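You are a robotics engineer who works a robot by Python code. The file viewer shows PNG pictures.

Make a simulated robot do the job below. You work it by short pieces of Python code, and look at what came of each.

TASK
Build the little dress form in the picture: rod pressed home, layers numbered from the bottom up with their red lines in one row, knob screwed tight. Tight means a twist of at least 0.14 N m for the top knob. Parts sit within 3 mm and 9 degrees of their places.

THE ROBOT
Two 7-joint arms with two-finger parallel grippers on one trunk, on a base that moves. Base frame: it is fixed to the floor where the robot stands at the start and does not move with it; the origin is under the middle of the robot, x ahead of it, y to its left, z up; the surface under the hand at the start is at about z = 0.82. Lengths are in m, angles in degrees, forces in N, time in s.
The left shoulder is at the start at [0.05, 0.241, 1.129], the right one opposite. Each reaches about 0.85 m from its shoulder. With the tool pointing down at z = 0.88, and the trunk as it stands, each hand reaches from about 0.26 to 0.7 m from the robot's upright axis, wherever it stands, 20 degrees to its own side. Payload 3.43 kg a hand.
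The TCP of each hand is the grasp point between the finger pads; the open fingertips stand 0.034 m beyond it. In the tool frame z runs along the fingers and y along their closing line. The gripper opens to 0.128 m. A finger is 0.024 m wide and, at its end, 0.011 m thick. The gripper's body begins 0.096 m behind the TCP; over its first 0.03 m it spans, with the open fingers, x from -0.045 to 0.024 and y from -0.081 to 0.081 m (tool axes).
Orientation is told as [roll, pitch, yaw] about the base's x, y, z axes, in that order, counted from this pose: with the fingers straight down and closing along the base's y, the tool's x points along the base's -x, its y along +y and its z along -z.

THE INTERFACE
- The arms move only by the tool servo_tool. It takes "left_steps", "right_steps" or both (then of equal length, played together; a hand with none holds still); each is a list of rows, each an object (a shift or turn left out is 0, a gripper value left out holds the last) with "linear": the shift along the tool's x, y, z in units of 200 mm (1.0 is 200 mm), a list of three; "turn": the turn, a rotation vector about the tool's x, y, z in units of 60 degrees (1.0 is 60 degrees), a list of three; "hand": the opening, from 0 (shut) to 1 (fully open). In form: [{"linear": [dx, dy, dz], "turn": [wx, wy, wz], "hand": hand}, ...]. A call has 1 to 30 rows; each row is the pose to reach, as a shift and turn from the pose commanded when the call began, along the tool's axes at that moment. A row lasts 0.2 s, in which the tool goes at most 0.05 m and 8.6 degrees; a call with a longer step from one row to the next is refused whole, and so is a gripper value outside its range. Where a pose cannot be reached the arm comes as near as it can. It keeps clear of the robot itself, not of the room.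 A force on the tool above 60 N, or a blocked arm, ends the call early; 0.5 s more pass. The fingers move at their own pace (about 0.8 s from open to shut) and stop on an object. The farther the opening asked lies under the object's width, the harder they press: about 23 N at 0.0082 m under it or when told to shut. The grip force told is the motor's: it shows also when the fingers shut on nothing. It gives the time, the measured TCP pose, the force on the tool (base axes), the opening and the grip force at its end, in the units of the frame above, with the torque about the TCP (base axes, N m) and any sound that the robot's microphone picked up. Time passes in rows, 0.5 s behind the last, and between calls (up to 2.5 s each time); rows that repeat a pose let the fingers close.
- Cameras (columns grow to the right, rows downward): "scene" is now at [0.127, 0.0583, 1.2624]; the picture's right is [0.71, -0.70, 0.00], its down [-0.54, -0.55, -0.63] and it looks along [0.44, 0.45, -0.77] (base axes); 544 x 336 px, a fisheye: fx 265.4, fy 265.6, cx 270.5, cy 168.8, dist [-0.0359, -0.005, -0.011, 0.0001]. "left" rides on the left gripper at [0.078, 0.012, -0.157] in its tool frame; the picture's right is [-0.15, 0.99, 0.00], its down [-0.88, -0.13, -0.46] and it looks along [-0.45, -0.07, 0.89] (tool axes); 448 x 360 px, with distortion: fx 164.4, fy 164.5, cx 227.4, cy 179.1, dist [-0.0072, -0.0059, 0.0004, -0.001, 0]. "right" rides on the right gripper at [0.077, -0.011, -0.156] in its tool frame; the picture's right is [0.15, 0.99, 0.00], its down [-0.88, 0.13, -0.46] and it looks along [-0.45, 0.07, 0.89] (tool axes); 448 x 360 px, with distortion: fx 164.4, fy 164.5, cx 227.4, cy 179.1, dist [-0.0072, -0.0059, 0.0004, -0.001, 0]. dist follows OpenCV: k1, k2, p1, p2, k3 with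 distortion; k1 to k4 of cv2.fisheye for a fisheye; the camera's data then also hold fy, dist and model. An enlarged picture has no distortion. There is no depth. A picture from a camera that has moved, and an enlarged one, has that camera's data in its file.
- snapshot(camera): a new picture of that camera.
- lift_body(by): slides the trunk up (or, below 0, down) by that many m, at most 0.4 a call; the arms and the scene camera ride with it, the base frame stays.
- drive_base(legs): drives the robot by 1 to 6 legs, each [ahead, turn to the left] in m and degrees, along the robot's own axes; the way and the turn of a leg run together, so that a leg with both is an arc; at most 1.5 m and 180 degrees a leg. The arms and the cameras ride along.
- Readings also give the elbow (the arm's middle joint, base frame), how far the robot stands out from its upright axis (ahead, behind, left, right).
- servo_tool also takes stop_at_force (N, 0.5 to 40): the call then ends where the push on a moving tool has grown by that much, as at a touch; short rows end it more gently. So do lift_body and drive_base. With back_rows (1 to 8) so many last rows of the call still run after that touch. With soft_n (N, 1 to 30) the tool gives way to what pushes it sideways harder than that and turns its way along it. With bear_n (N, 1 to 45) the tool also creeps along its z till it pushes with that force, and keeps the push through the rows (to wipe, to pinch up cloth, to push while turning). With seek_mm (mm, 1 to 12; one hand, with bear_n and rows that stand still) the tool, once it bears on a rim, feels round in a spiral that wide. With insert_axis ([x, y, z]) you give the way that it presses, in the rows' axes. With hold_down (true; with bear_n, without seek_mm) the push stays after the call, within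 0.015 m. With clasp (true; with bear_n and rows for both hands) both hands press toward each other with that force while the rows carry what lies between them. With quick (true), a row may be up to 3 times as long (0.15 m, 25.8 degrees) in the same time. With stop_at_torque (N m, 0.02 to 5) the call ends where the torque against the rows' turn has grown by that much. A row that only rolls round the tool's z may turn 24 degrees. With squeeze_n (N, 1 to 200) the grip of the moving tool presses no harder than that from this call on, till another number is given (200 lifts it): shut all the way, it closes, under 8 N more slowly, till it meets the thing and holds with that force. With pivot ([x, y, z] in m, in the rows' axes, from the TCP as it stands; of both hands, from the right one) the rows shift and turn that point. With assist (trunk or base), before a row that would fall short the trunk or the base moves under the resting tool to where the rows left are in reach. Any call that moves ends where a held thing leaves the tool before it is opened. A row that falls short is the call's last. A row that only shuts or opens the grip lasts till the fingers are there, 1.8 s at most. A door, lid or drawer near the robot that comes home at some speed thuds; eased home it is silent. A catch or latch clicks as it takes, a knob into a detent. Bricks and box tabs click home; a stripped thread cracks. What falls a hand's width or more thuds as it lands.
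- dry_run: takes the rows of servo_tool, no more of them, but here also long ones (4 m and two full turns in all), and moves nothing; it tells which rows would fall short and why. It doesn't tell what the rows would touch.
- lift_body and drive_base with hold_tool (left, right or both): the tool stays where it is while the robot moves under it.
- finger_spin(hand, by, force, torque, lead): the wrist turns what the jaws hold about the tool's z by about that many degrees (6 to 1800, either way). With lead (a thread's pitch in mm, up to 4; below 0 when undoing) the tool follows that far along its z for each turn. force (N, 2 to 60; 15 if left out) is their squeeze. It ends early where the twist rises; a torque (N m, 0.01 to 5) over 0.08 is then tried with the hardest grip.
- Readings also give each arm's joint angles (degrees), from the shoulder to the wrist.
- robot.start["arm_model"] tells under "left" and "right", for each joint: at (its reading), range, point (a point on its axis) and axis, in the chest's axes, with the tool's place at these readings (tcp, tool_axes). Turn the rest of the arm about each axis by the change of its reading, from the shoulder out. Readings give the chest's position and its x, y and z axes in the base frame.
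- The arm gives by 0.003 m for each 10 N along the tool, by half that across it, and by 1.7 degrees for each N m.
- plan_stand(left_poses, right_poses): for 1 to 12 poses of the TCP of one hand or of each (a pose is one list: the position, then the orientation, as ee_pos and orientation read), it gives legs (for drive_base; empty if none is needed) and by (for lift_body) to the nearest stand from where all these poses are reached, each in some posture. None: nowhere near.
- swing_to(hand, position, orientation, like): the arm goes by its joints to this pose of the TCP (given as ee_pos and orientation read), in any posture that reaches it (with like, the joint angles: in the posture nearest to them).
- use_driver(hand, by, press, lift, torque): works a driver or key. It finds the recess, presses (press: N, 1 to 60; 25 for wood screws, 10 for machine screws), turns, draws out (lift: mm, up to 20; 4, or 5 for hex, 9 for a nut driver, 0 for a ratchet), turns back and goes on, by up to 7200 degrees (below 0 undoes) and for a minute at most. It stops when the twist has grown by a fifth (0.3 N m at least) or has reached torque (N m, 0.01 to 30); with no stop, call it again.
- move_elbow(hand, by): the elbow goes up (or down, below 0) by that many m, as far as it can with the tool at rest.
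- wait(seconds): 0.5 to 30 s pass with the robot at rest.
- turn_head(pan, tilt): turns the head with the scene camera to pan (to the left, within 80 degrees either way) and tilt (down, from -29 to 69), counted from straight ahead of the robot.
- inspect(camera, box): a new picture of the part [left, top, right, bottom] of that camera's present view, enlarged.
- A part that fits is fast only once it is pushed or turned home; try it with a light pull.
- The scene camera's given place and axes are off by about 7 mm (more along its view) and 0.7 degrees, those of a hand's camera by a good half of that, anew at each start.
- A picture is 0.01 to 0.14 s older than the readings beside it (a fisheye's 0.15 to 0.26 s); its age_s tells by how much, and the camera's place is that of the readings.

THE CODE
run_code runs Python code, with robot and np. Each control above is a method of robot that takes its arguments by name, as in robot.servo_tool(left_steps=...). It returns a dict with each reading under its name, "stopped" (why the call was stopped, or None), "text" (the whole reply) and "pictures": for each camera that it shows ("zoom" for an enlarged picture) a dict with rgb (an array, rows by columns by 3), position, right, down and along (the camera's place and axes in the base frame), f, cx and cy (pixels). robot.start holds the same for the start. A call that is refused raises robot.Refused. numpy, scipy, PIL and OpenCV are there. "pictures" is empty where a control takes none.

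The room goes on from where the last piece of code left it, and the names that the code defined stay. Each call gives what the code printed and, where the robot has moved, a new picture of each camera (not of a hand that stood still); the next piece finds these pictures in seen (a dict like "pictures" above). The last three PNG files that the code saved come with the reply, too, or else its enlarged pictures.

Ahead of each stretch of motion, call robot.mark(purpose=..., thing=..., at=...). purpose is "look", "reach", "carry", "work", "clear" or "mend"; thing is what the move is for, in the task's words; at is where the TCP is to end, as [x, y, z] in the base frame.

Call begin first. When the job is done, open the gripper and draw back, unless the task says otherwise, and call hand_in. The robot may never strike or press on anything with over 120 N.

Request:
begin()

```text
The code runs in /workdir/runs/start0.
time: 0.0
left_ee_pos: [0.1948, 0.2351, 1.1744]
left_orientation: [0.0, 0.0, -0.1]
left_ft_force: [-0.8, -0.1, -0.3]
left_moment: [0.03, -0.04, 0.0]
left_width: 0.1277
left_gripper_force: 0.1
left_joint angles: [13.4, 131.4, 41.9, 125.0, -23.2, 99.8, -126.5]
left_elbow: [0.0154, 0.4644, 1.3409]
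right_ee_pos: [0.3048, 0.0037, 1.1336]
right_orientation: [0.0, -0.1, 0.0]
right_ft_force: [-1.1, -0.5, 0.4]
right_moment: [0.0, 0.0, -0.02]
right_width: 0.128
right_gripper_force: 0.0
right_joint angles: [108.3, 7.2, -62.2, 98.7, -65.2, 115.2, -78.3]
right_elbow: [0.3421, -0.2604, 1.2371]
trunk travel left (down, up): [-0.3, 0.101]
robot x, y, heading: [0.0006, -0.0013, -0.2]
stands out: [0.404, 0.28, 0.536, 0.321]
chest position: [-0.0, -0.0008, 1.1284]
chest axes: [[1.0, 0.0, 0.0], [0.0, 1.0, 0.0], [0.0, 0.0, 1.0]]
head pan, tilt: [45.6, 50.7]
at 0 s; pictures: scene, right, left
```

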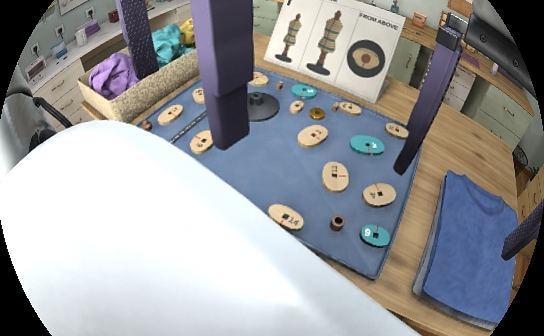

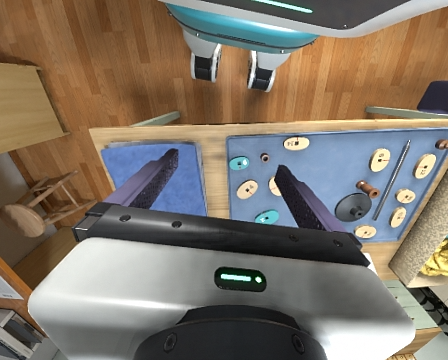

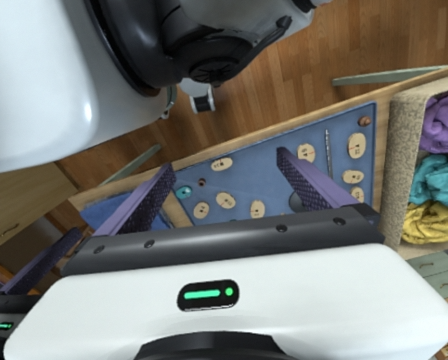

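```python
import json
s=robot.start
print(s.keys())
for k,v in s.items():
    if k not in('pictures','text'): print(k,v)
for c,p in s['pictures'].items():
    print(c,{k:(v if k!='rgb' else v.shape) for k,v in p.items()})
r=robot.inspect(camera='scene',box=[255,0,415,110])
print(r['text'])
print({k:(v if k!='rgb' else v.shape) for k,v in r['pictures']['zoom'].items()})
```

```text
dict_keys(['stopped', 'text', 'time', 'left_ee_pos', 'left_orientation', 'left_ft_force', 'left_moment', 'left_width', 'left_gripper_force', 'left_joint angles', 'left_elbow', 'right_ee_pos', 'right_orientation', 'right_ft_force', 'right_moment', 'right_width', 'right_gripper_force', 'right_joint angles', 'right_elbow', 'trunk travel left (down, up)', 'robot x, y, heading', 'stands out', 'chest position', 'chest axes', 'head pan, tilt', 'pictures', 'arm_model'])
stopped None
time 0.0
left_ee_pos [0.1948, 0.2351, 1.1744]
left_orientation [0.0, 0.0, -0.1]
left_ft_force [-0.8, -0.1, -0.3]
left_moment [0.03, -0.04, 0.0]
left_width 0.1277
left_gripper_force 0.1
left_joint angles [13.4, 131.4, 41.9, 125.0, -23.2, 99.8, -126.5]
left_elbow [0.0154, 0.4644, 1.3409]
right_ee_pos [0.3048, 0.0037, 1.1336]
right_orientation [0.0, -0.1, 0.0]
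right_ft_force [-1.1, -0.5, 0.4]
right_moment [0.0, 0.0, -0.02]
right_width 0.128
right_gripper_force 0.0
right_joint angles [108.3, 7.2, -62.2, 98.7, -65.2, 115.2, -78.3]
right_elbow [0.3421, -0.2604, 1.2371]
trunk travel left (down, up) [-0.3, 0.101]
robot x, y, heading [0.0006, -0.0013, -0.2]
stands out [0.404, 0.28, 0.536, 0.321]
chest position [-0.0, -0.0008, 1.1284]
chest axes [[1.0, 0.0, 0.0], [0.0, 1.0, 0.0], [0.0, 0.0, 1.0]]
head pan, tilt [45.6, 50.7]
arm_model {'left': {'at': [13.41, 131.44, 41.86, 124.99, -23.2, 99.83, -126.52], 'range': [[-66.0, 170.0], [-23.0, 147.0], [-147.0, 147.0], [2.0, 144.0], [-164.0, 164.0], [-115.0, 115.0], [-172.0, 172.0]], 'point': [[0.05, 0.1767, 0.0], [0.05, 0.2411, 0.0], [0.0357, 0.3109, 0.0599], [0.0146, 0.4647, 0.2127], [0.0754, 0.3959, 0.2473], [0.195, 0.2344, 0.2822], [0.195, 0.2344, 0.2272]], 'axis': [[0.0, -1.0, 0.0], [0.9727, 0.0, 0.2319], [0.1535, -0.7497, -0.6437], [0.7786, 0.4929, -0.3883], [-0.5865, 0.7917, -0.1712], [0.8036, 0.5952, -0.0001], [-0.0001, 0.0004, 1.0]], 'slides': [False, False, False, False, False, False, False], 'tcp': [0.195, 0.2343, 0.0462], 'tool_axes': [[-1.0, -0.0001, -0.0001], [-0.0001, 1.0, -0.0004], [0.0001, -0.0004, -1.0]]}, 'right': {'at': [108.28, 7.25, -62.18, 98.72, -65.18, 115.16, -78.34], 'range': [[-66.0, 170.0], [-23.0, 147.0], [-147.0, 147.0], [2.0, 144.0], [-164.0, 164.0], [-115.0, 115.0], [-172.0, 172.0]], 'point': [[0.05, -0.1768, 0.0], [0.05, -0.2412, 0.0], [0.1376, -0.2529, 0.0289], [0.3412, -0.2627, 0.106], [0.3421, -0.1774, 0.1544], [0.3049, 0.0034, 0.2412], [0.3049, 0.0034, 0.1862]], 'axis': [[0.0, -1.0, 0.0], [0.3136, 0.0, -0.9496], [0.942, -0.1261, 0.3111], [-0.3333, -0.4629, 0.8214], [-0.1828, 0.8864, 0.4254], [-0.9794, -0.202, -0.0001], [0.0, 0.0002, -1.0]], 'slides': [False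, False, False, False, False, False, False], 'tcp': [0.3049, 0.0034, 0.0052], 'tool_axes': [[-1.0, 0.0001, 0.0], [0.0001, 1.0, 0.0002], [0.0, 0.0002, -1.0]]}}
scene {'position': array([0.127 , 0.0583, 1.2624]), 'right': array([ 0.7146, -0.6995,  0.    ]), 'down': array([-0.5412, -0.5529, -0.6336]), 'along': array([ 0.4432,  0.4528, -0.7737]), 'f': 265.4, 'cx': 270.5, 'cy': 168.8, 'fy': 265.6, 'dist': array([-0.0359, -0.005 , -0.011 ,  0.0001]), 'model': 'fisheye', 'age_s': 0.174, 'rgb': (336, 544, 3)}
right {'position': array([ 0.226 , -0.0077,  1.2898]), 'right': array([-0.1454,  0.9893,  0.0012]), 'down': array([0.8814, 0.129 , 0.4544]), 'along': array([ 0.4493,  0.0672, -0.8908]), 'f': 164.4, 'cx': 227.4, 'cy': 179.1, 'fy': 164.5, 'dist': array([-0.0072, -0.0059,  0.0004, -0.001 ,  0.    ]), 'model': 'radial', 'age_s': 0.043, 'rgb': (360, 448, 3)}
left {'position': array([0.117 , 0.2453, 1.3311]), 'right': array([ 1.447e-01,  9.894e-01, -3.000e-04]), 'down': array([ 0.8806, -0.1286,  0.4561]), 'along': array([ 0.4512, -0.0662, -0.8899]), 'f': 164.4, 'cx': 227.4, 'cy': 179.1, 'fy': 164.5, 'dist': array([-0.0072, -0.0059,  0.0004, -0.001 ,  0.    ]), 'model': 'radial', 'age_s': 0.028, 'rgb': (360, 448, 3)}
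2.45 times; it has an f, cx and cy of its own
{'position': array([0.127 , 0.0583, 1.2624]), 'right': array([ 0.7146, -0.6995,  0.    ]), 'down': array([-0.5412, -0.5529, -0.6336]), 'along': array([ 0.4432,  0.4528, -0.7737]), 'f': 650.9, 'cx': 45.0, 'cy': 636.6, 'age_s': 0.174, 'rgb': (544, 544, 3)}
at 0 s; pictures: 002_zoom.png
```

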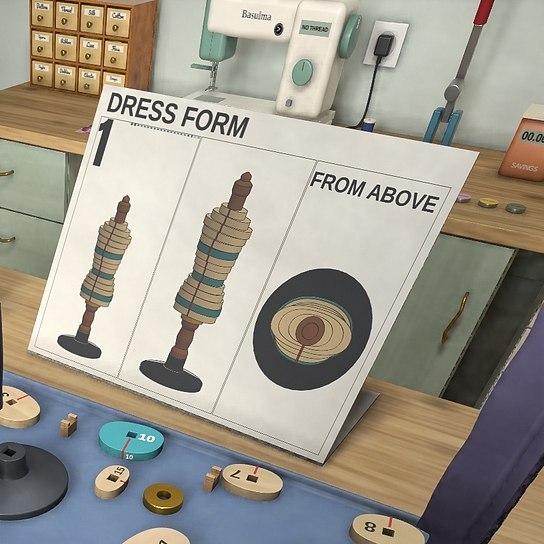

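```python
from PIL import Image
import cv2
def zoom(cam,box,name=None,scale=1):
    r=robot.inspect(camera=cam,box=box)
    p=r['pictures']['zoom']
    if name:
        im=Image.fromarray(p['rgb'])
        if scale!=1: im=im.resize((int(im.width*scale),int(im.height*scale)),Image.LANCZOS)
        im.save(name)
    print(cam,box,r['text'].split('\n')[0],p['f'],p['cx'],p['cy'],p['rgb'].shape)
    return p
p1=zoom('scene',[308,8,352,78],'a.png',2)
p2=zoom('scene',[272,8,316,72],'b.png',2)
p3=zoom('scene',[342,35,392,85],'c.png',1.5)
```

```text
scene [308, 8, 352, 78] 5.40 times; it has an f, cx and cy of its own 1433.5 -103.8 1060.7 (544, 544, 3)
scene [272, 8, 316, 72] 6.17 times; it has an f, cx and cy of its own 1637.6 101.0 1172.2 (544, 544, 3)
scene [342, 35, 392, 85] 7.34 times; it has an f, cx and cy of its own 1949.1 -554.9 1201.6 (544, 544, 3)
at 0 s; pictures: a.png, b.png, c.png
```

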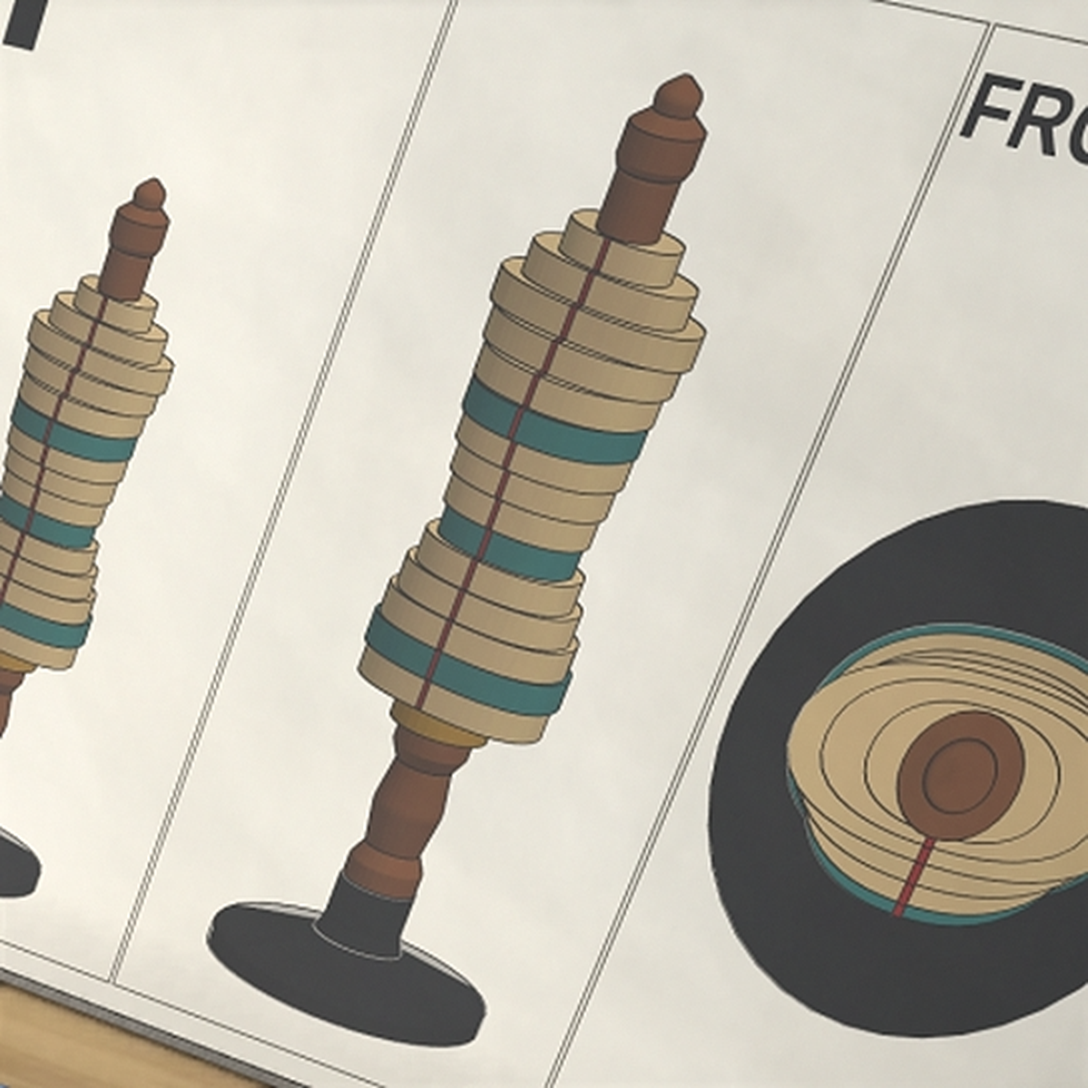

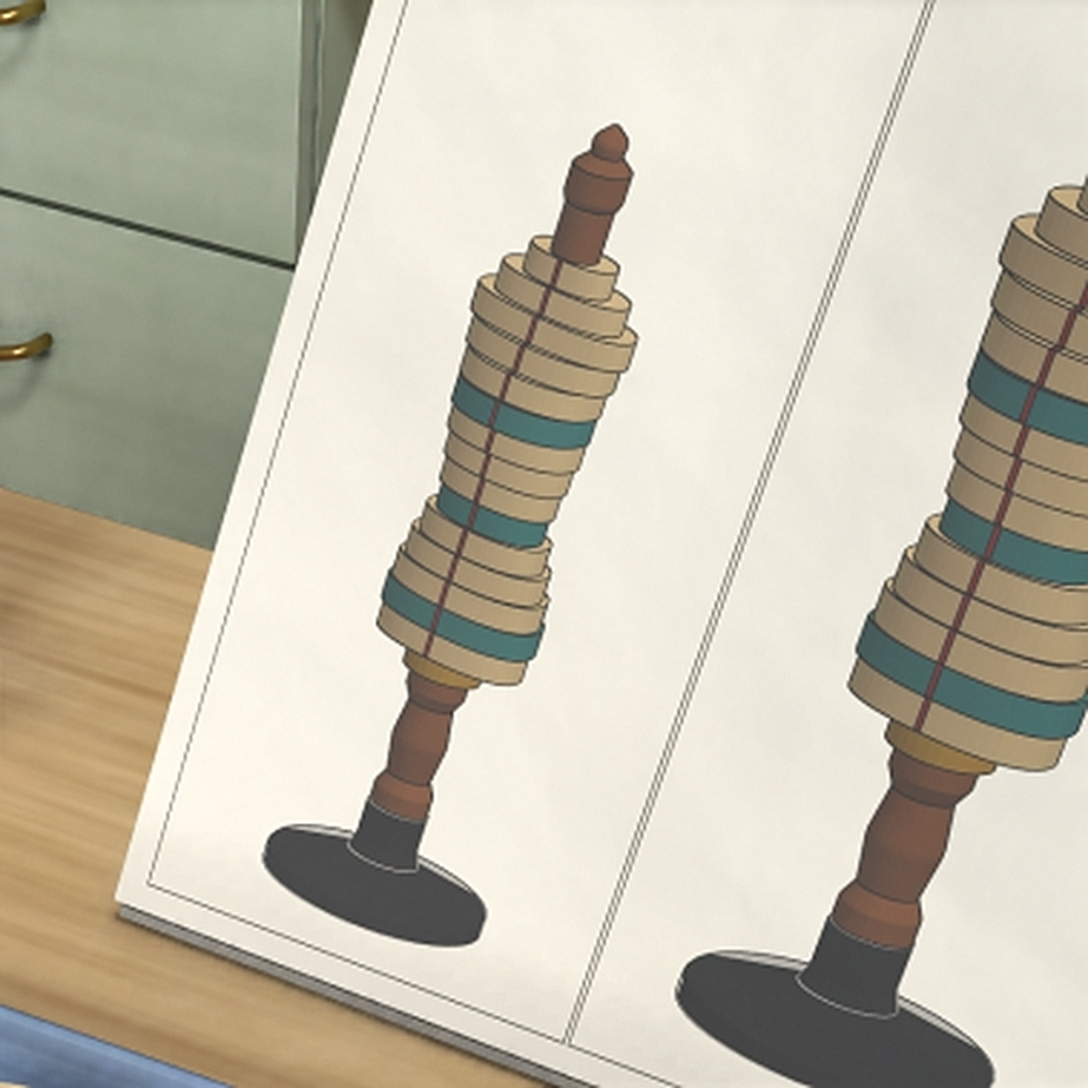

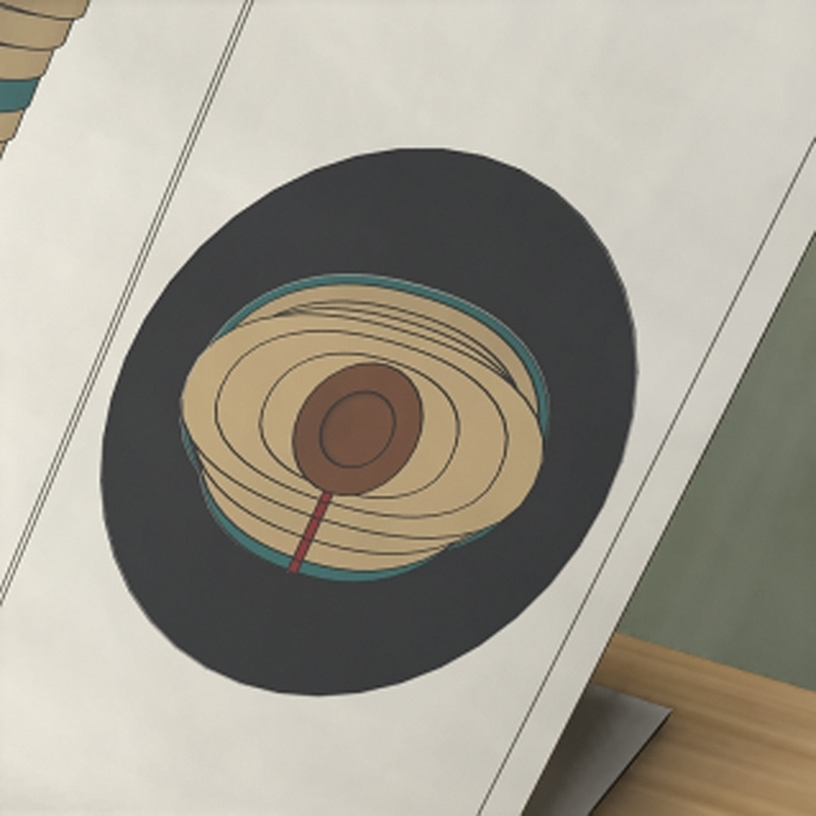

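```python
z1=zoom('scene',[260,140,420,260],'a.png',2)
z2=zoom('scene',[235,65,365,155],'b.png',2)
z3=zoom('scene',[135,75,235,165],'c.png',2)
```

```text
scene [260, 140, 420, 260] 2.84 times; it has an f, cx and cy of its own 754.3 31.2 162.4 (544, 544, 3)
scene [235, 65, 365, 155] 3.78 times; it has an f, cx and cy of its own 1003.9 143.4 517.7 (544, 544, 3)
scene [135, 75, 235, 165] 4.40 times; it has an f, cx and cy of its own 1166.8 700.8 522.7 (544, 544, 3)
at 0 s; pictures: a.png, b.png, c.png
```

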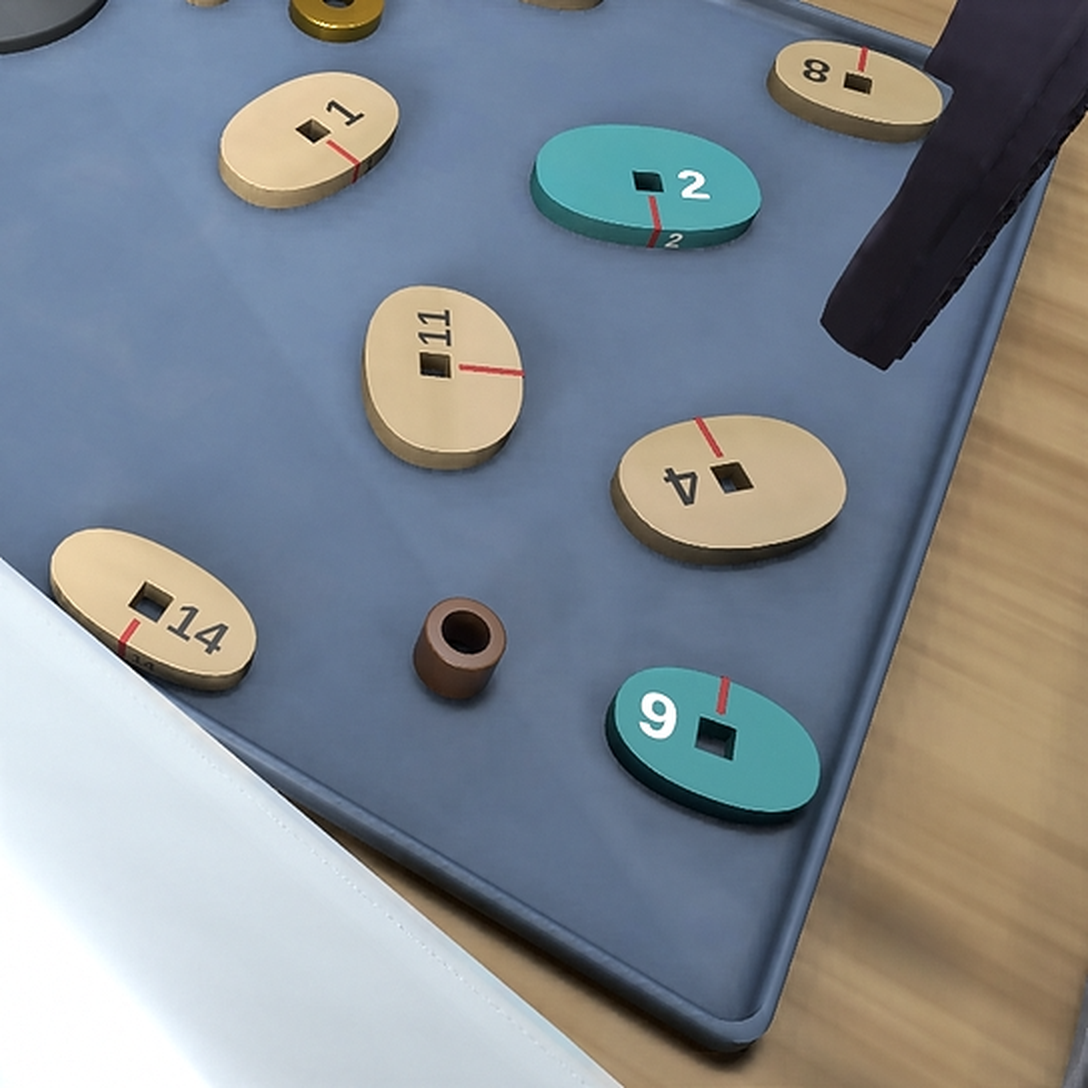

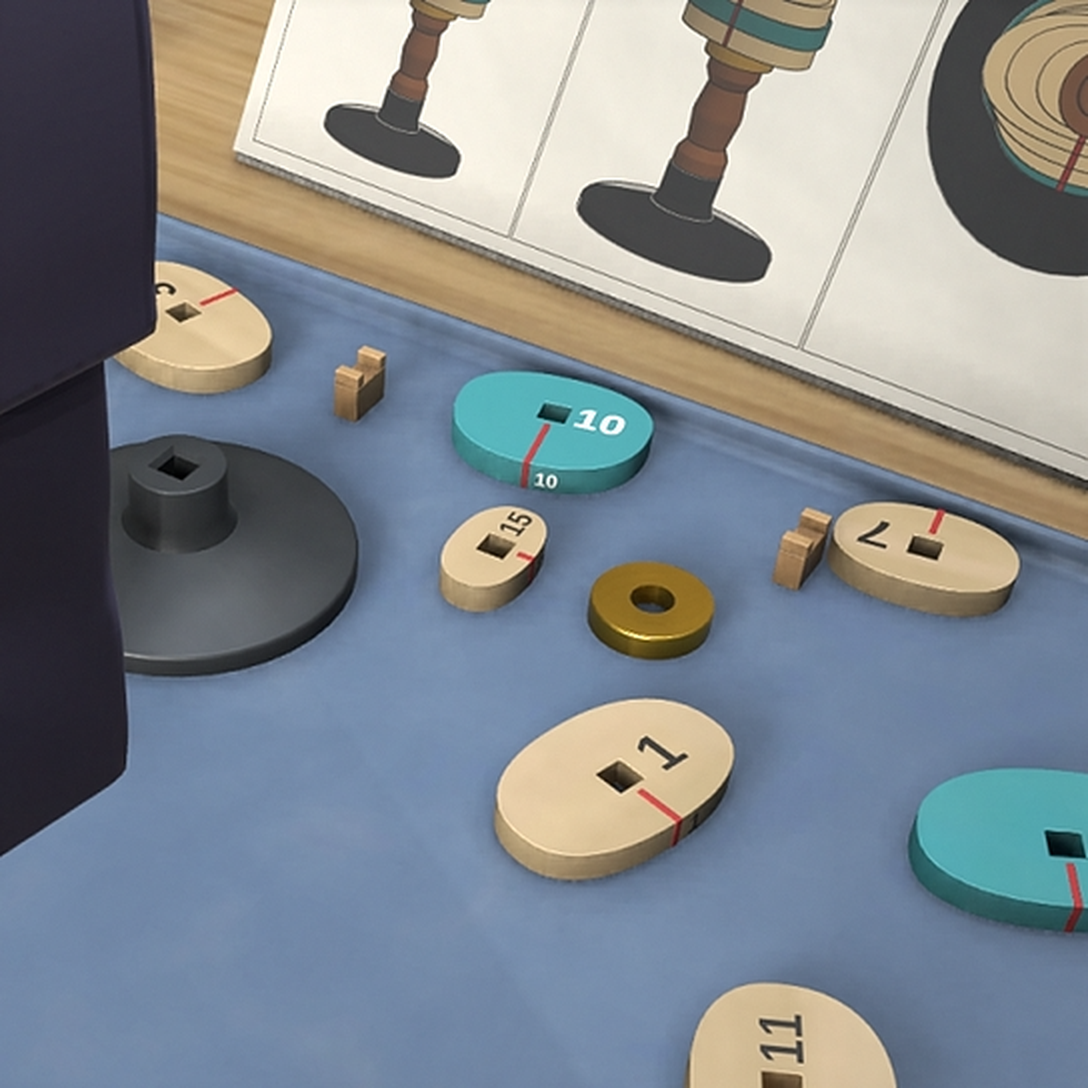

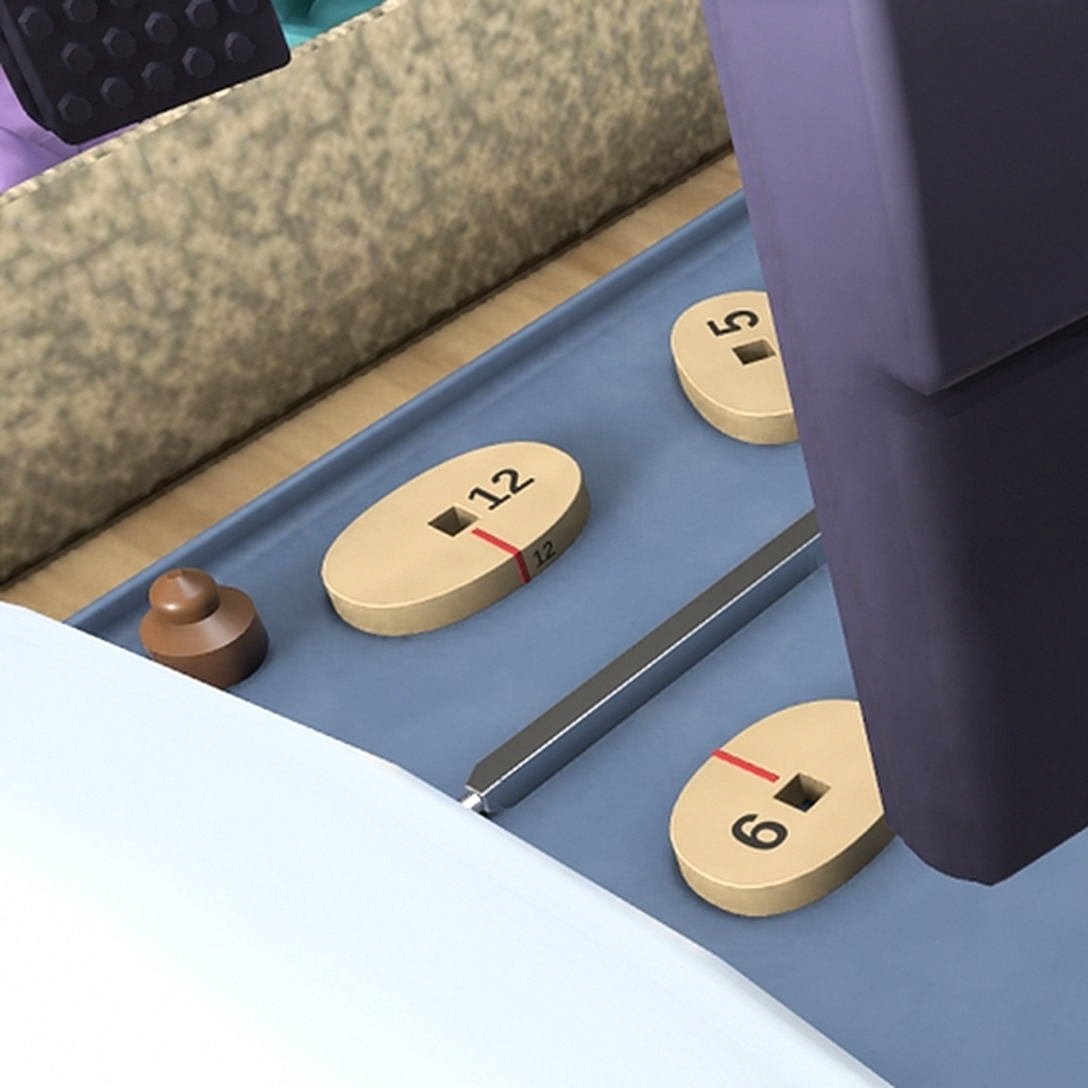

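```python
z4=zoom('right',[325,125,448,245],'a.png',2)
z5=zoom('right',[220,125,330,235],'b.png',2)
z6=zoom('left',[280,105,385,215],'c.png',2)
```

```text
right [325, 125, 448, 245] 2.86 times; it has an f, cx and cy of its own 469.4 -246.6 161.7 (358, 448, 3)
right [220, 125, 330, 235] 3.24 times; it has an f, cx and cy of its own 532.6 68.5 176.2 (358, 448, 3)
left [280, 105, 385, 215] 3.20 times; it has an f, cx and cy of its own 526.4 -117.8 241.8 (358, 448, 3)
at 0 s; pictures: a.png, b.png, c.png
```

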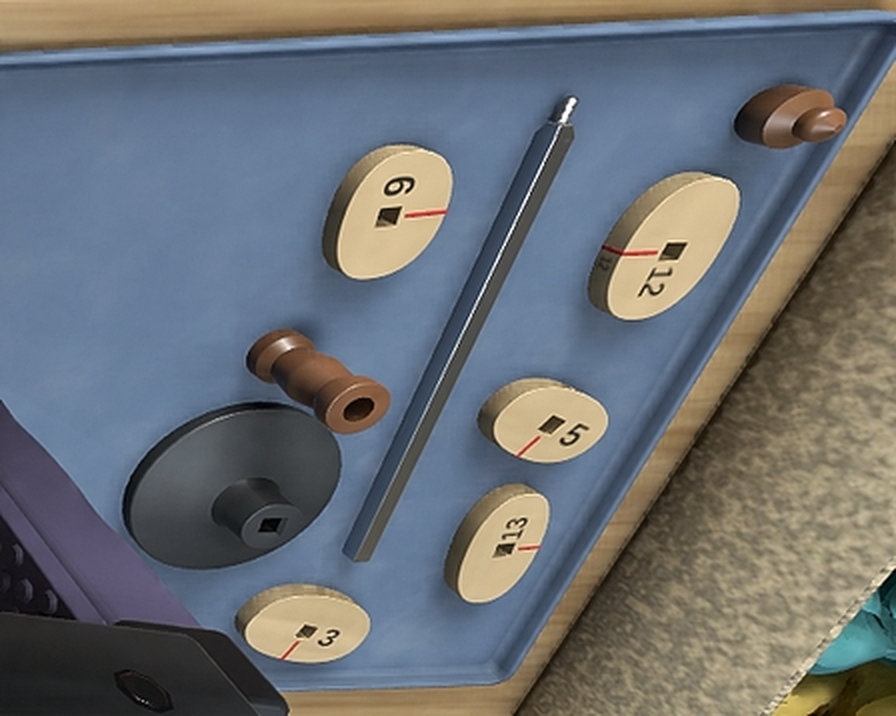

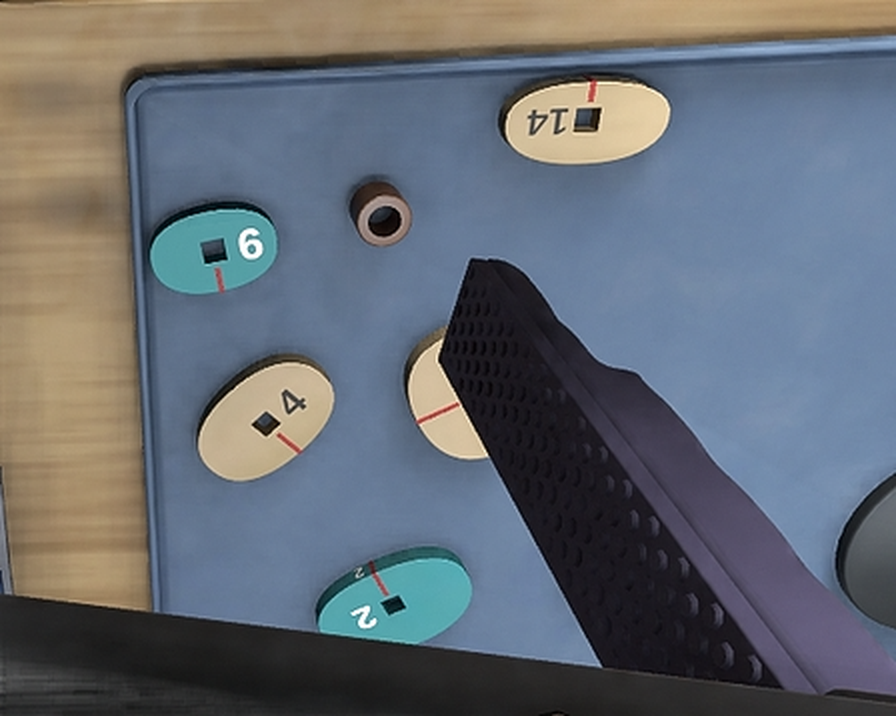

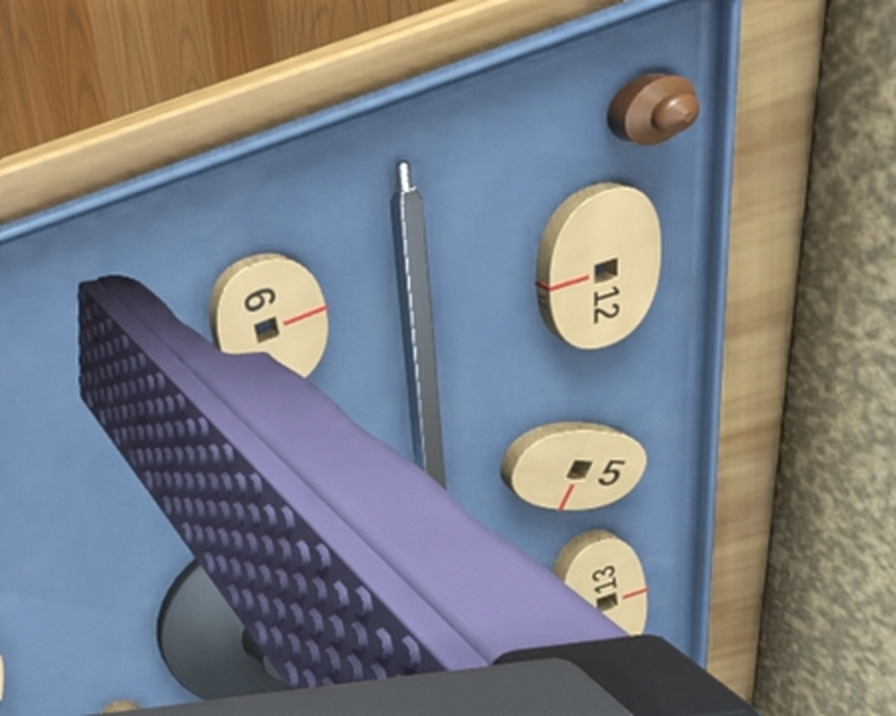

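```python
np.set_printoptions(precision=4,suppress=True,linewidth=150)
def ray(p,u,v,s=1):
    # zoom (pinhole) pictures; s is display scale
    u=(u+0.5)/s-0.5; v=(v+0.5)/s-0.5
    if 'dist' in p and p.get('model') is not None:
        K=np.array([[p['f'],0,p['cx']],[0,p['fy'],p['cy']],[0,0,1]])
        pt=np.array([[[u,v]]],float)
        if p['model']=='fisheye': x,y=cv2.fisheye.undistortPoints(pt,K,np.array(p['dist'],float))[0,0]
        else: x,y=cv2.undistortPoints(pt,K,np.array(p['dist'],float))[0,0]
    else:
        x=(u-p['cx'])/p['f']; y=(v-p['cy'])/p['f']
    d=x*np.array(p['right'])+y*np.array(p['down'])+np.array(p['along'])
    return np.array(p['position'],float),d/np.linalg.norm(d)
def onz(p,u,v,z,s=1):
    o,d=ray(p,u,v,s); return o+d*(z-o[2])/d[2]
def tri(rays):
    A=np.zeros((3,3));b=np.zeros(3)
    for o,d in rays:
        M=np.eye(3)-np.outer(d,d);A+=M;b+=M@o
    x=np.linalg.solve(A,b)
    return x,[np.linalg.norm(np.cross(x-o,d)) for o,d in rays]
obs={
'1':[(z1,312,129),(z2,620,776)],
'2':[(z1,648,182),(z2,1065,844),(z5,393,605)],
'8':[(z1,857,83)],'11':[(z1,434,364)],
'4':[(z1,731,477),(z5,265,423)],
'14':[(z1,151,602),(z5,588,119)],
'6':[(z1,716,738),(z5,214,250)],
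'neck':[(z1,466,631),(z5,385,217)],
'3':[(z2,182,312),(z4,306,631)],
'10':[(z2,553,412)],'15':[(z2,496,545)],'washer':[(z2,652,598)],'7':[(z2,924,547)],
'base':[(z2,176,467),(z4,272,524)],
'12':[(z3,451,521),(z4,673,251),(z6,606,270)],
'5':[(z3,753,353),(z4,551,424),(z6,578,468)],
'9':[(z3,801,793),(z4,388,216),(z6,265,328)],
'13':[(z4,505,549),(z6,606,601)],
'knob':[(z3,182,570),(z4,843,122),(z6,688,114)],
'rodtip':[(z4,572,99),(z6,403,162)],
'rodend':[(z4,357,557)],'post':[(z4,358,408)]}
for k,o in obs.items():
    rs=[ray(p,u,v,2) for p,u,v in o]
    if len(rs)>1 and k!='1': print(k,*tri(rs))
    print('    ',k,[onz(p,u,v,0.835,2) for p,u,v in o])
```

```text
1 [array([0.5175, 0.3113, 0.835 ]), array([0.5173, 0.3107, 0.835 ])]
2 [0.609  0.2024 0.8143] [np.float64(0.003008137298314566), np.float64(0.003463740268298364), np.float64(0.0064702685418231015)]
     2 [array([0.5893, 0.1985, 0.835 ]), array([0.5895, 0.199 , 0.835 ]), array([0.5879, 0.1869, 0.835 ])]
     8 [array([0.7035, 0.1686, 0.835 ])]
     11 [array([0.4544, 0.2025, 0.835 ])]
4 [0.493  0.1007 0.8246] [np.float64(0.0037639153531294134), np.float64(0.003763915353129291)]
     4 [array([0.4869, 0.1029, 0.835 ]), array([0.4849, 0.0949, 0.835 ])]
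14 [0.3197 0.2127 0.8158] [np.float64(0.001475366596252558), np.float64(0.0014753665962525771)]
     14 [array([0.3122, 0.2074, 0.835 ]), array([0.3152, 0.2024, 0.835 ])]
6 [0.4006 0.0559 0.8317] [np.float64(0.0021665056522532505), np.float64(0.002166505652253227)]
     6 [array([0.3998, 0.0577, 0.835 ]), array([0.3981, 0.0535, 0.835 ])]
neck [0.3713 0.1281 0.8394] [np.float64(0.0026504545561416657), np.float64(0.002650454556141754)]
     neck [array([0.3755, 0.1312, 0.835 ]), array([0.3713, 0.1268, 0.835 ])]
3 [0.6542 0.6591 0.7785] [np.float64(0.006551989157252281), np.float64(0.006551989157252523)]
     3 [array([0.598 , 0.5982, 0.835 ]), array([0.6027, 0.5759, 0.835 ])]
     10 [array([0.6501, 0.4525, 0.835 ])]
     15 [array([0.5758, 0.4142, 0.835 ])]
     washer [array([0.5917, 0.3585, 0.835 ])]
     7 [array([0.6801, 0.3106, 0.835 ])]
base [0.5341 0.5295 0.8235] [np.float64(0.005139907331976821), np.float64(0.005139907331976885)]
     base [array([0.5276, 0.5246, 0.835 ]), array([0.5235, 0.5088, 0.835 ])]
12 [0.3163 0.6294 0.8352] [np.float64(0.009769874955615003), np.float64(0.009139446749074959), np.float64(0.005051224997782849)]
     12 [array([0.3123, 0.6422, 0.835 ]), array([0.3245, 0.6247, 0.835 ]), array([0.3127, 0.6241, 0.835 ])]
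5 [0.4262 0.6394 0.8332] [np.float64(0.010169904441089473), np.float64(0.00877945043195185), np.float64(0.004987462213015477)]
     5 [array([0.4227, 0.6506, 0.835 ]), array([0.4324, 0.6308, 0.835 ]), array([0.4209, 0.6323, 0.835 ])]
9 [0.3212 0.4672 0.8372] [np.float64(0.007722121891036381), np.float64(0.0072833523031541345), np.float64(0.0044513840644708254)]
     9 [array([0.3196, 0.4783, 0.835 ]), array([0.3282, 0.4657, 0.835 ]), array([0.3187, 0.4643, 0.835 ])]
13 [0.5269 0.681  0.8192] [np.float64(0.0036962896068889798), np.float64(0.0036962896068892044)]
     13 [array([0.5209, 0.6621, 0.835 ]), array([0.5097, 0.6649, 0.835 ])]
knob [0.2422 0.6318 0.8574] [np.float64(0.007656841552537707), np.float64(0.007670492483678761), np.float64(0.005070321437197313)]
     knob [array([0.2463, 0.6759, 0.835 ]), array([0.2504, 0.6592, 0.835 ]), array([0.2438, 0.6451, 0.835 ])]
rodtip [0.2555 0.5311 0.8221] [np.float64(0.005340012399362121), np.float64(0.00534001239936206)]
     rodtip [array([0.2594, 0.52  , 0.835 ]), array([0.2468, 0.5213, 0.835 ])]
     rodend [array([0.5401, 0.5746, 0.835 ])]
     post [array([0.4384, 0.5147, 0.835 ])]
at 0 s; pictures: none, as the robot has not moved
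```

```python
def save(p,name,scale=2):
    im=Image.fromarray(p['rgb']); im.resize((int(im.width*scale),int(im.height*scale)),Image.LANCZOS).save(name)
S0=robot.start['pictures']
save(S0['right'],'a.png',2.5);save(S0['left'],'b.png',2.5);save(S0['scene'],'c.png',2.5)
```

```text
at 0 s; pictures: a.png, b.png, c.png
```

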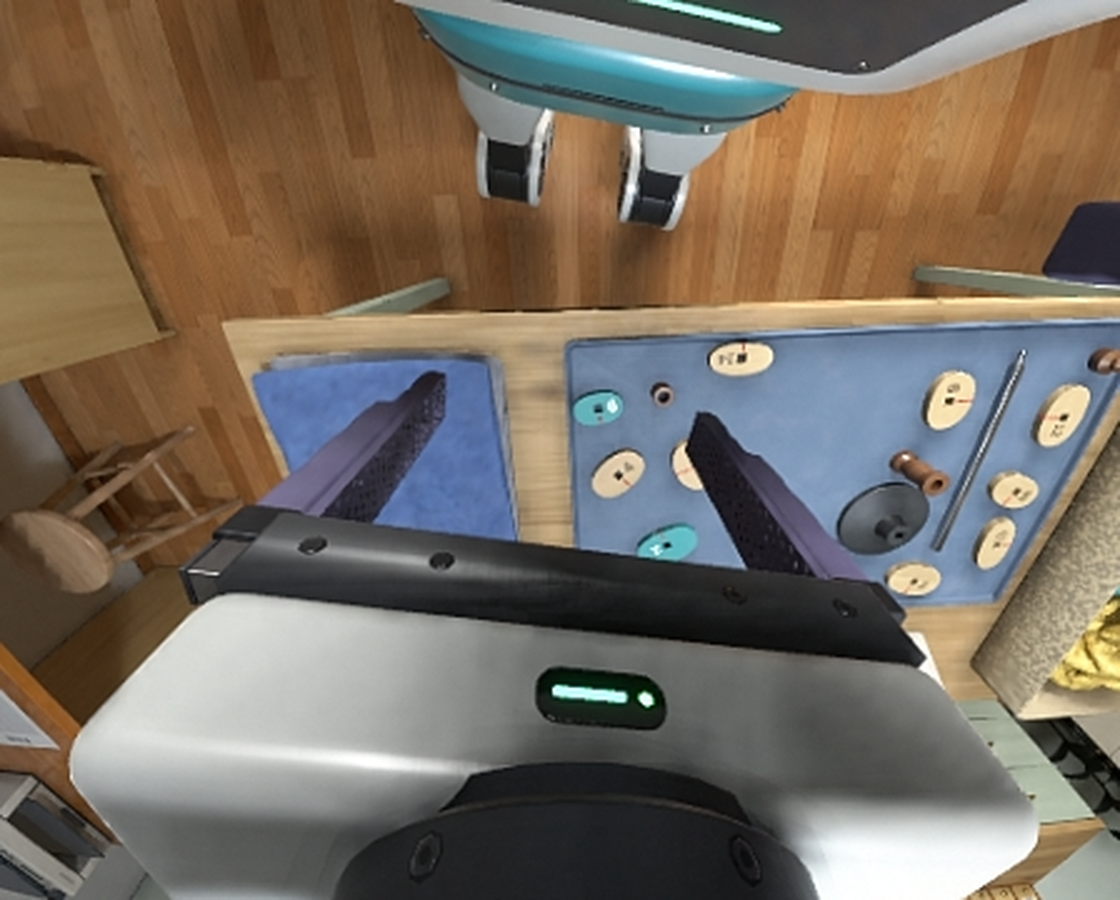

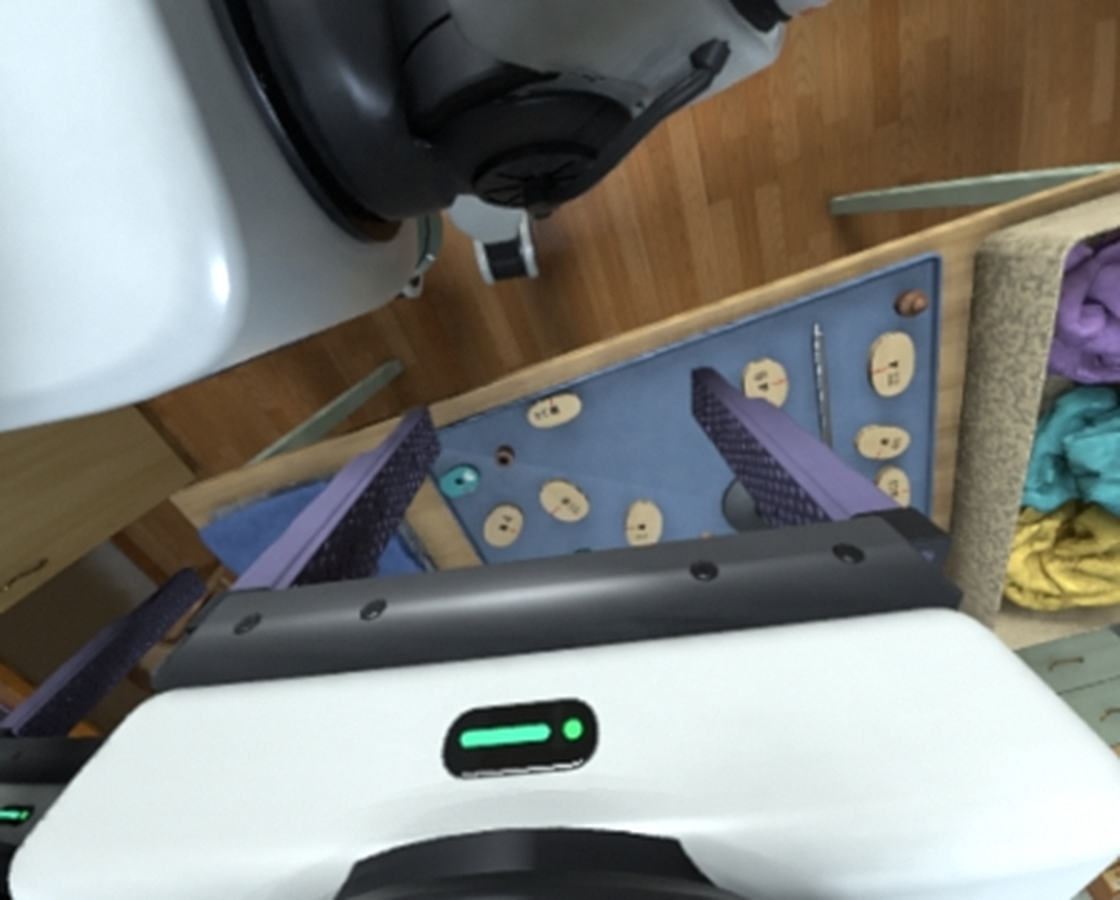

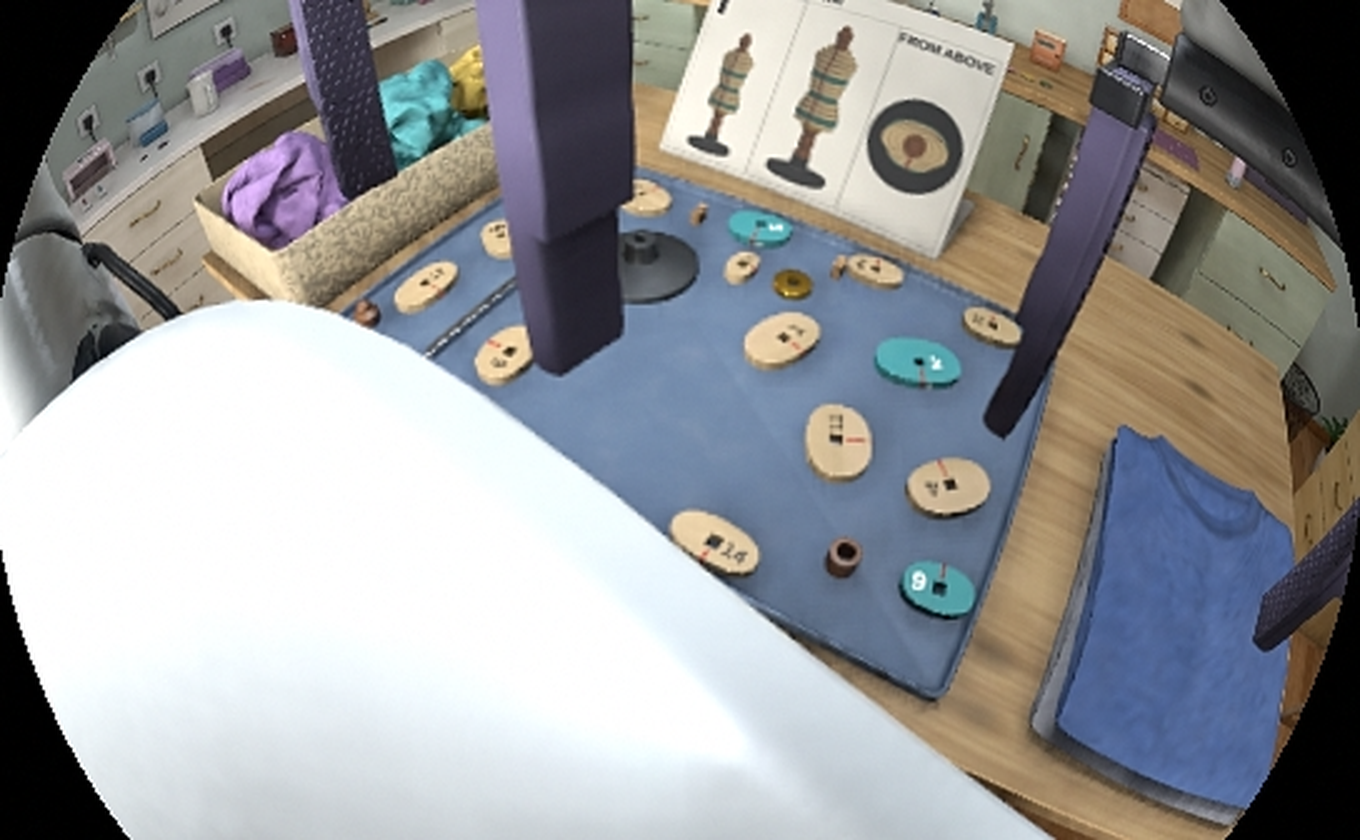

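```python
R_,L_,C_=S0['right'],S0['left'],S0['scene']
for n,(p,u,v,z) in {'edgeR0':(R_,224,321,.82),'edgeR1':(R_,600,307,.82),'edgeR2':(R_,1000,297,.82),'edgeL0':(L_,170,495,.82),'edgeL1':(L_,600,345,.82),'edgeL2':(L_,1110,172,.82),
 'legR':(R_,447,288,0),'legL':(R_,916,272,0),'legR_':(L_,398,366,0),'legL_':(L_,832,206,0),
 'matNR':(R_,567,342,.825),'matNL':(L_,940,256,.825),'matFL':(R_,1002,600,.825),'matNR_s':(C_,938,698,.825),
 'wheelR':(R_,510,203,0.08),'wheelL':(R_,648,228,0.08),'wheelL_':(L_,510,282,0.08),
 'basket0':(C_,320,310,.82),'basket1':(R_,972,668,.82),'cardL':(C_,660,152,.82),'cardR':(C_,938,258,.82)}.items():
    print(n,onz(p,u,v,z,2.5))
print('wheel',tri([ray(R_,648,228,2.5),ray(L_,510,282,2.5)]))
for z in (0.5,0.6,0.7,0.8,0.9,1.0,1.1):
    print(z,'teal',onz(R_,706,135,z,2.5),onz(R_,495,95,z,2.5),onz(R_,790,100,z,2.5),onz(R_,420,35,z,2.5),'chest',onz(R_,870,94,z,2.5),onz(R_,640,50,z,2.5),onz(R_,400,2,z,2.5))
print('basket top',tri([ray(C_,279,256,2.5),ray(L_,1064,232,2.5)]))
for z in (0.9,0.95,1.0,1.05,1.1): print(z,onz(C_,1014,43,z,2.5))
```

```text
edgeR0 [ 0.3607 -0.3759  0.82  ]
edgeR1 [0.2864 0.0358 0.82  ]
edgeR2 [0.2087 0.4704 0.82  ]
edgeL0 [ 0.3669 -0.3961  0.82  ]
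edgeL1 [0.2392 0.2658 0.82  ]
edgeL2 [0.1274 0.8373 0.82  ]
legR [ 0.4045 -0.3429  0.    ]
legL [0.1559 1.01   0.    ]
legR_ [ 0.4072 -0.3689  0.    ]
legL_ [0.1394 0.9907 0.    ]
matNR [0.3281 0.0054 0.825 ]
matNL [0.1922 0.6583 0.825 ]
matFL [0.6295 0.7562 0.825 ]
matNR_s [0.3339 0.0077 0.825 ]
wheelR [ 0.1657 -0.1667  0.08  ]
wheelL [0.1693 0.193  0.08  ]
wheelL_ [0.2022 0.0629 0.08  ]
basket0 [0.2016 0.7301 0.82  ]
basket1 [0.7993 0.8183 0.82  ]
cardL [0.7126 0.6912 0.82  ]
cardR [0.7848 0.2804 0.82  ]
wheel (array([0.1815, 0.1239, 0.4818]), [np.float64(0.007084742914890969), np.float64(0.007084742914890981)])
0.5 teal [0.0489 0.1839 0.5   ] [ 0.0481 -0.1456  0.5   ] [-0.014   0.2986  0.5   ] [-0.0064 -0.2575  0.5   ] chest [-0.0417  0.4177  0.5   ] [-0.0356  0.0597  0.5   ] [-0.0391 -0.2856  0.5   ]
0.6 teal [0.0713 0.1596 0.6   ] [ 0.0706 -0.1282  0.6   ] [0.0164 0.2598 0.6   ] [ 0.0231 -0.2259  0.6   ] chest [-0.0078  0.3638  0.6   ] [-0.0025  0.0511  0.6   ] [-0.0055 -0.2504  0.6   ]
0.7 teal [0.0937 0.1354 0.7   ] [ 0.0931 -0.1107  0.7   ] [0.0468 0.221  0.7   ] [ 0.0525 -0.1943  0.7   ] chest [0.0261 0.31   0.7   ] [0.0307 0.0426 0.7   ] [ 0.028  -0.2152  0.7   ]
0.8 teal [0.1162 0.1111 0.8   ] [ 0.1157 -0.0932  0.8   ] [0.0772 0.1822 0.8   ] [ 0.0819 -0.1626  0.8   ] chest [0.06   0.2561 0.8   ] [0.0638 0.0341 0.8   ] [ 0.0616 -0.18    0.8   ]
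0.9 teal [0.1386 0.0869 0.9   ] [ 0.1382 -0.0758  0.9   ] [0.1076 0.1435 0.9   ] [ 0.1113 -0.131   0.9   ] chest [0.0939 0.2023 0.9   ] [0.0969 0.0256 0.9   ] [ 0.0952 -0.1449  0.9   ]
1.0 teal [0.161  0.0626 1.    ] [ 0.1607 -0.0583  1.    ] [0.138  0.1047 1.    ] [ 0.1407 -0.0994  1.    ] chest [0.1278 0.1484 1.    ] [0.13  0.017 1.   ] [ 0.1287 -0.1097  1.    ]
1.1 teal [0.1834 0.0383 1.1   ] [ 0.1832 -0.0408  1.1   ] [0.1683 0.0659 1.1   ] [ 0.1702 -0.0677  1.1   ] chest [0.1617 0.0945 1.1   ] [0.1631 0.0085 1.1   ] [ 0.1623 -0.0745  1.1   ]
basket top (array([0.1723, 0.6642, 0.9472]), [np.float64(0.004632199293482738), np.float64(0.004632199293482751)])
0.9 [1.7278 0.5443 0.9   ]
0.95 [1.507  0.4772 0.95  ]
1.0 [1.2861 0.4102 1.    ]
1.05 [1.0652 0.3431 1.05  ]
1.1 [0.8444 0.2761 1.1   ]
at 0 s; pictures: none, as the robot has not moved
```

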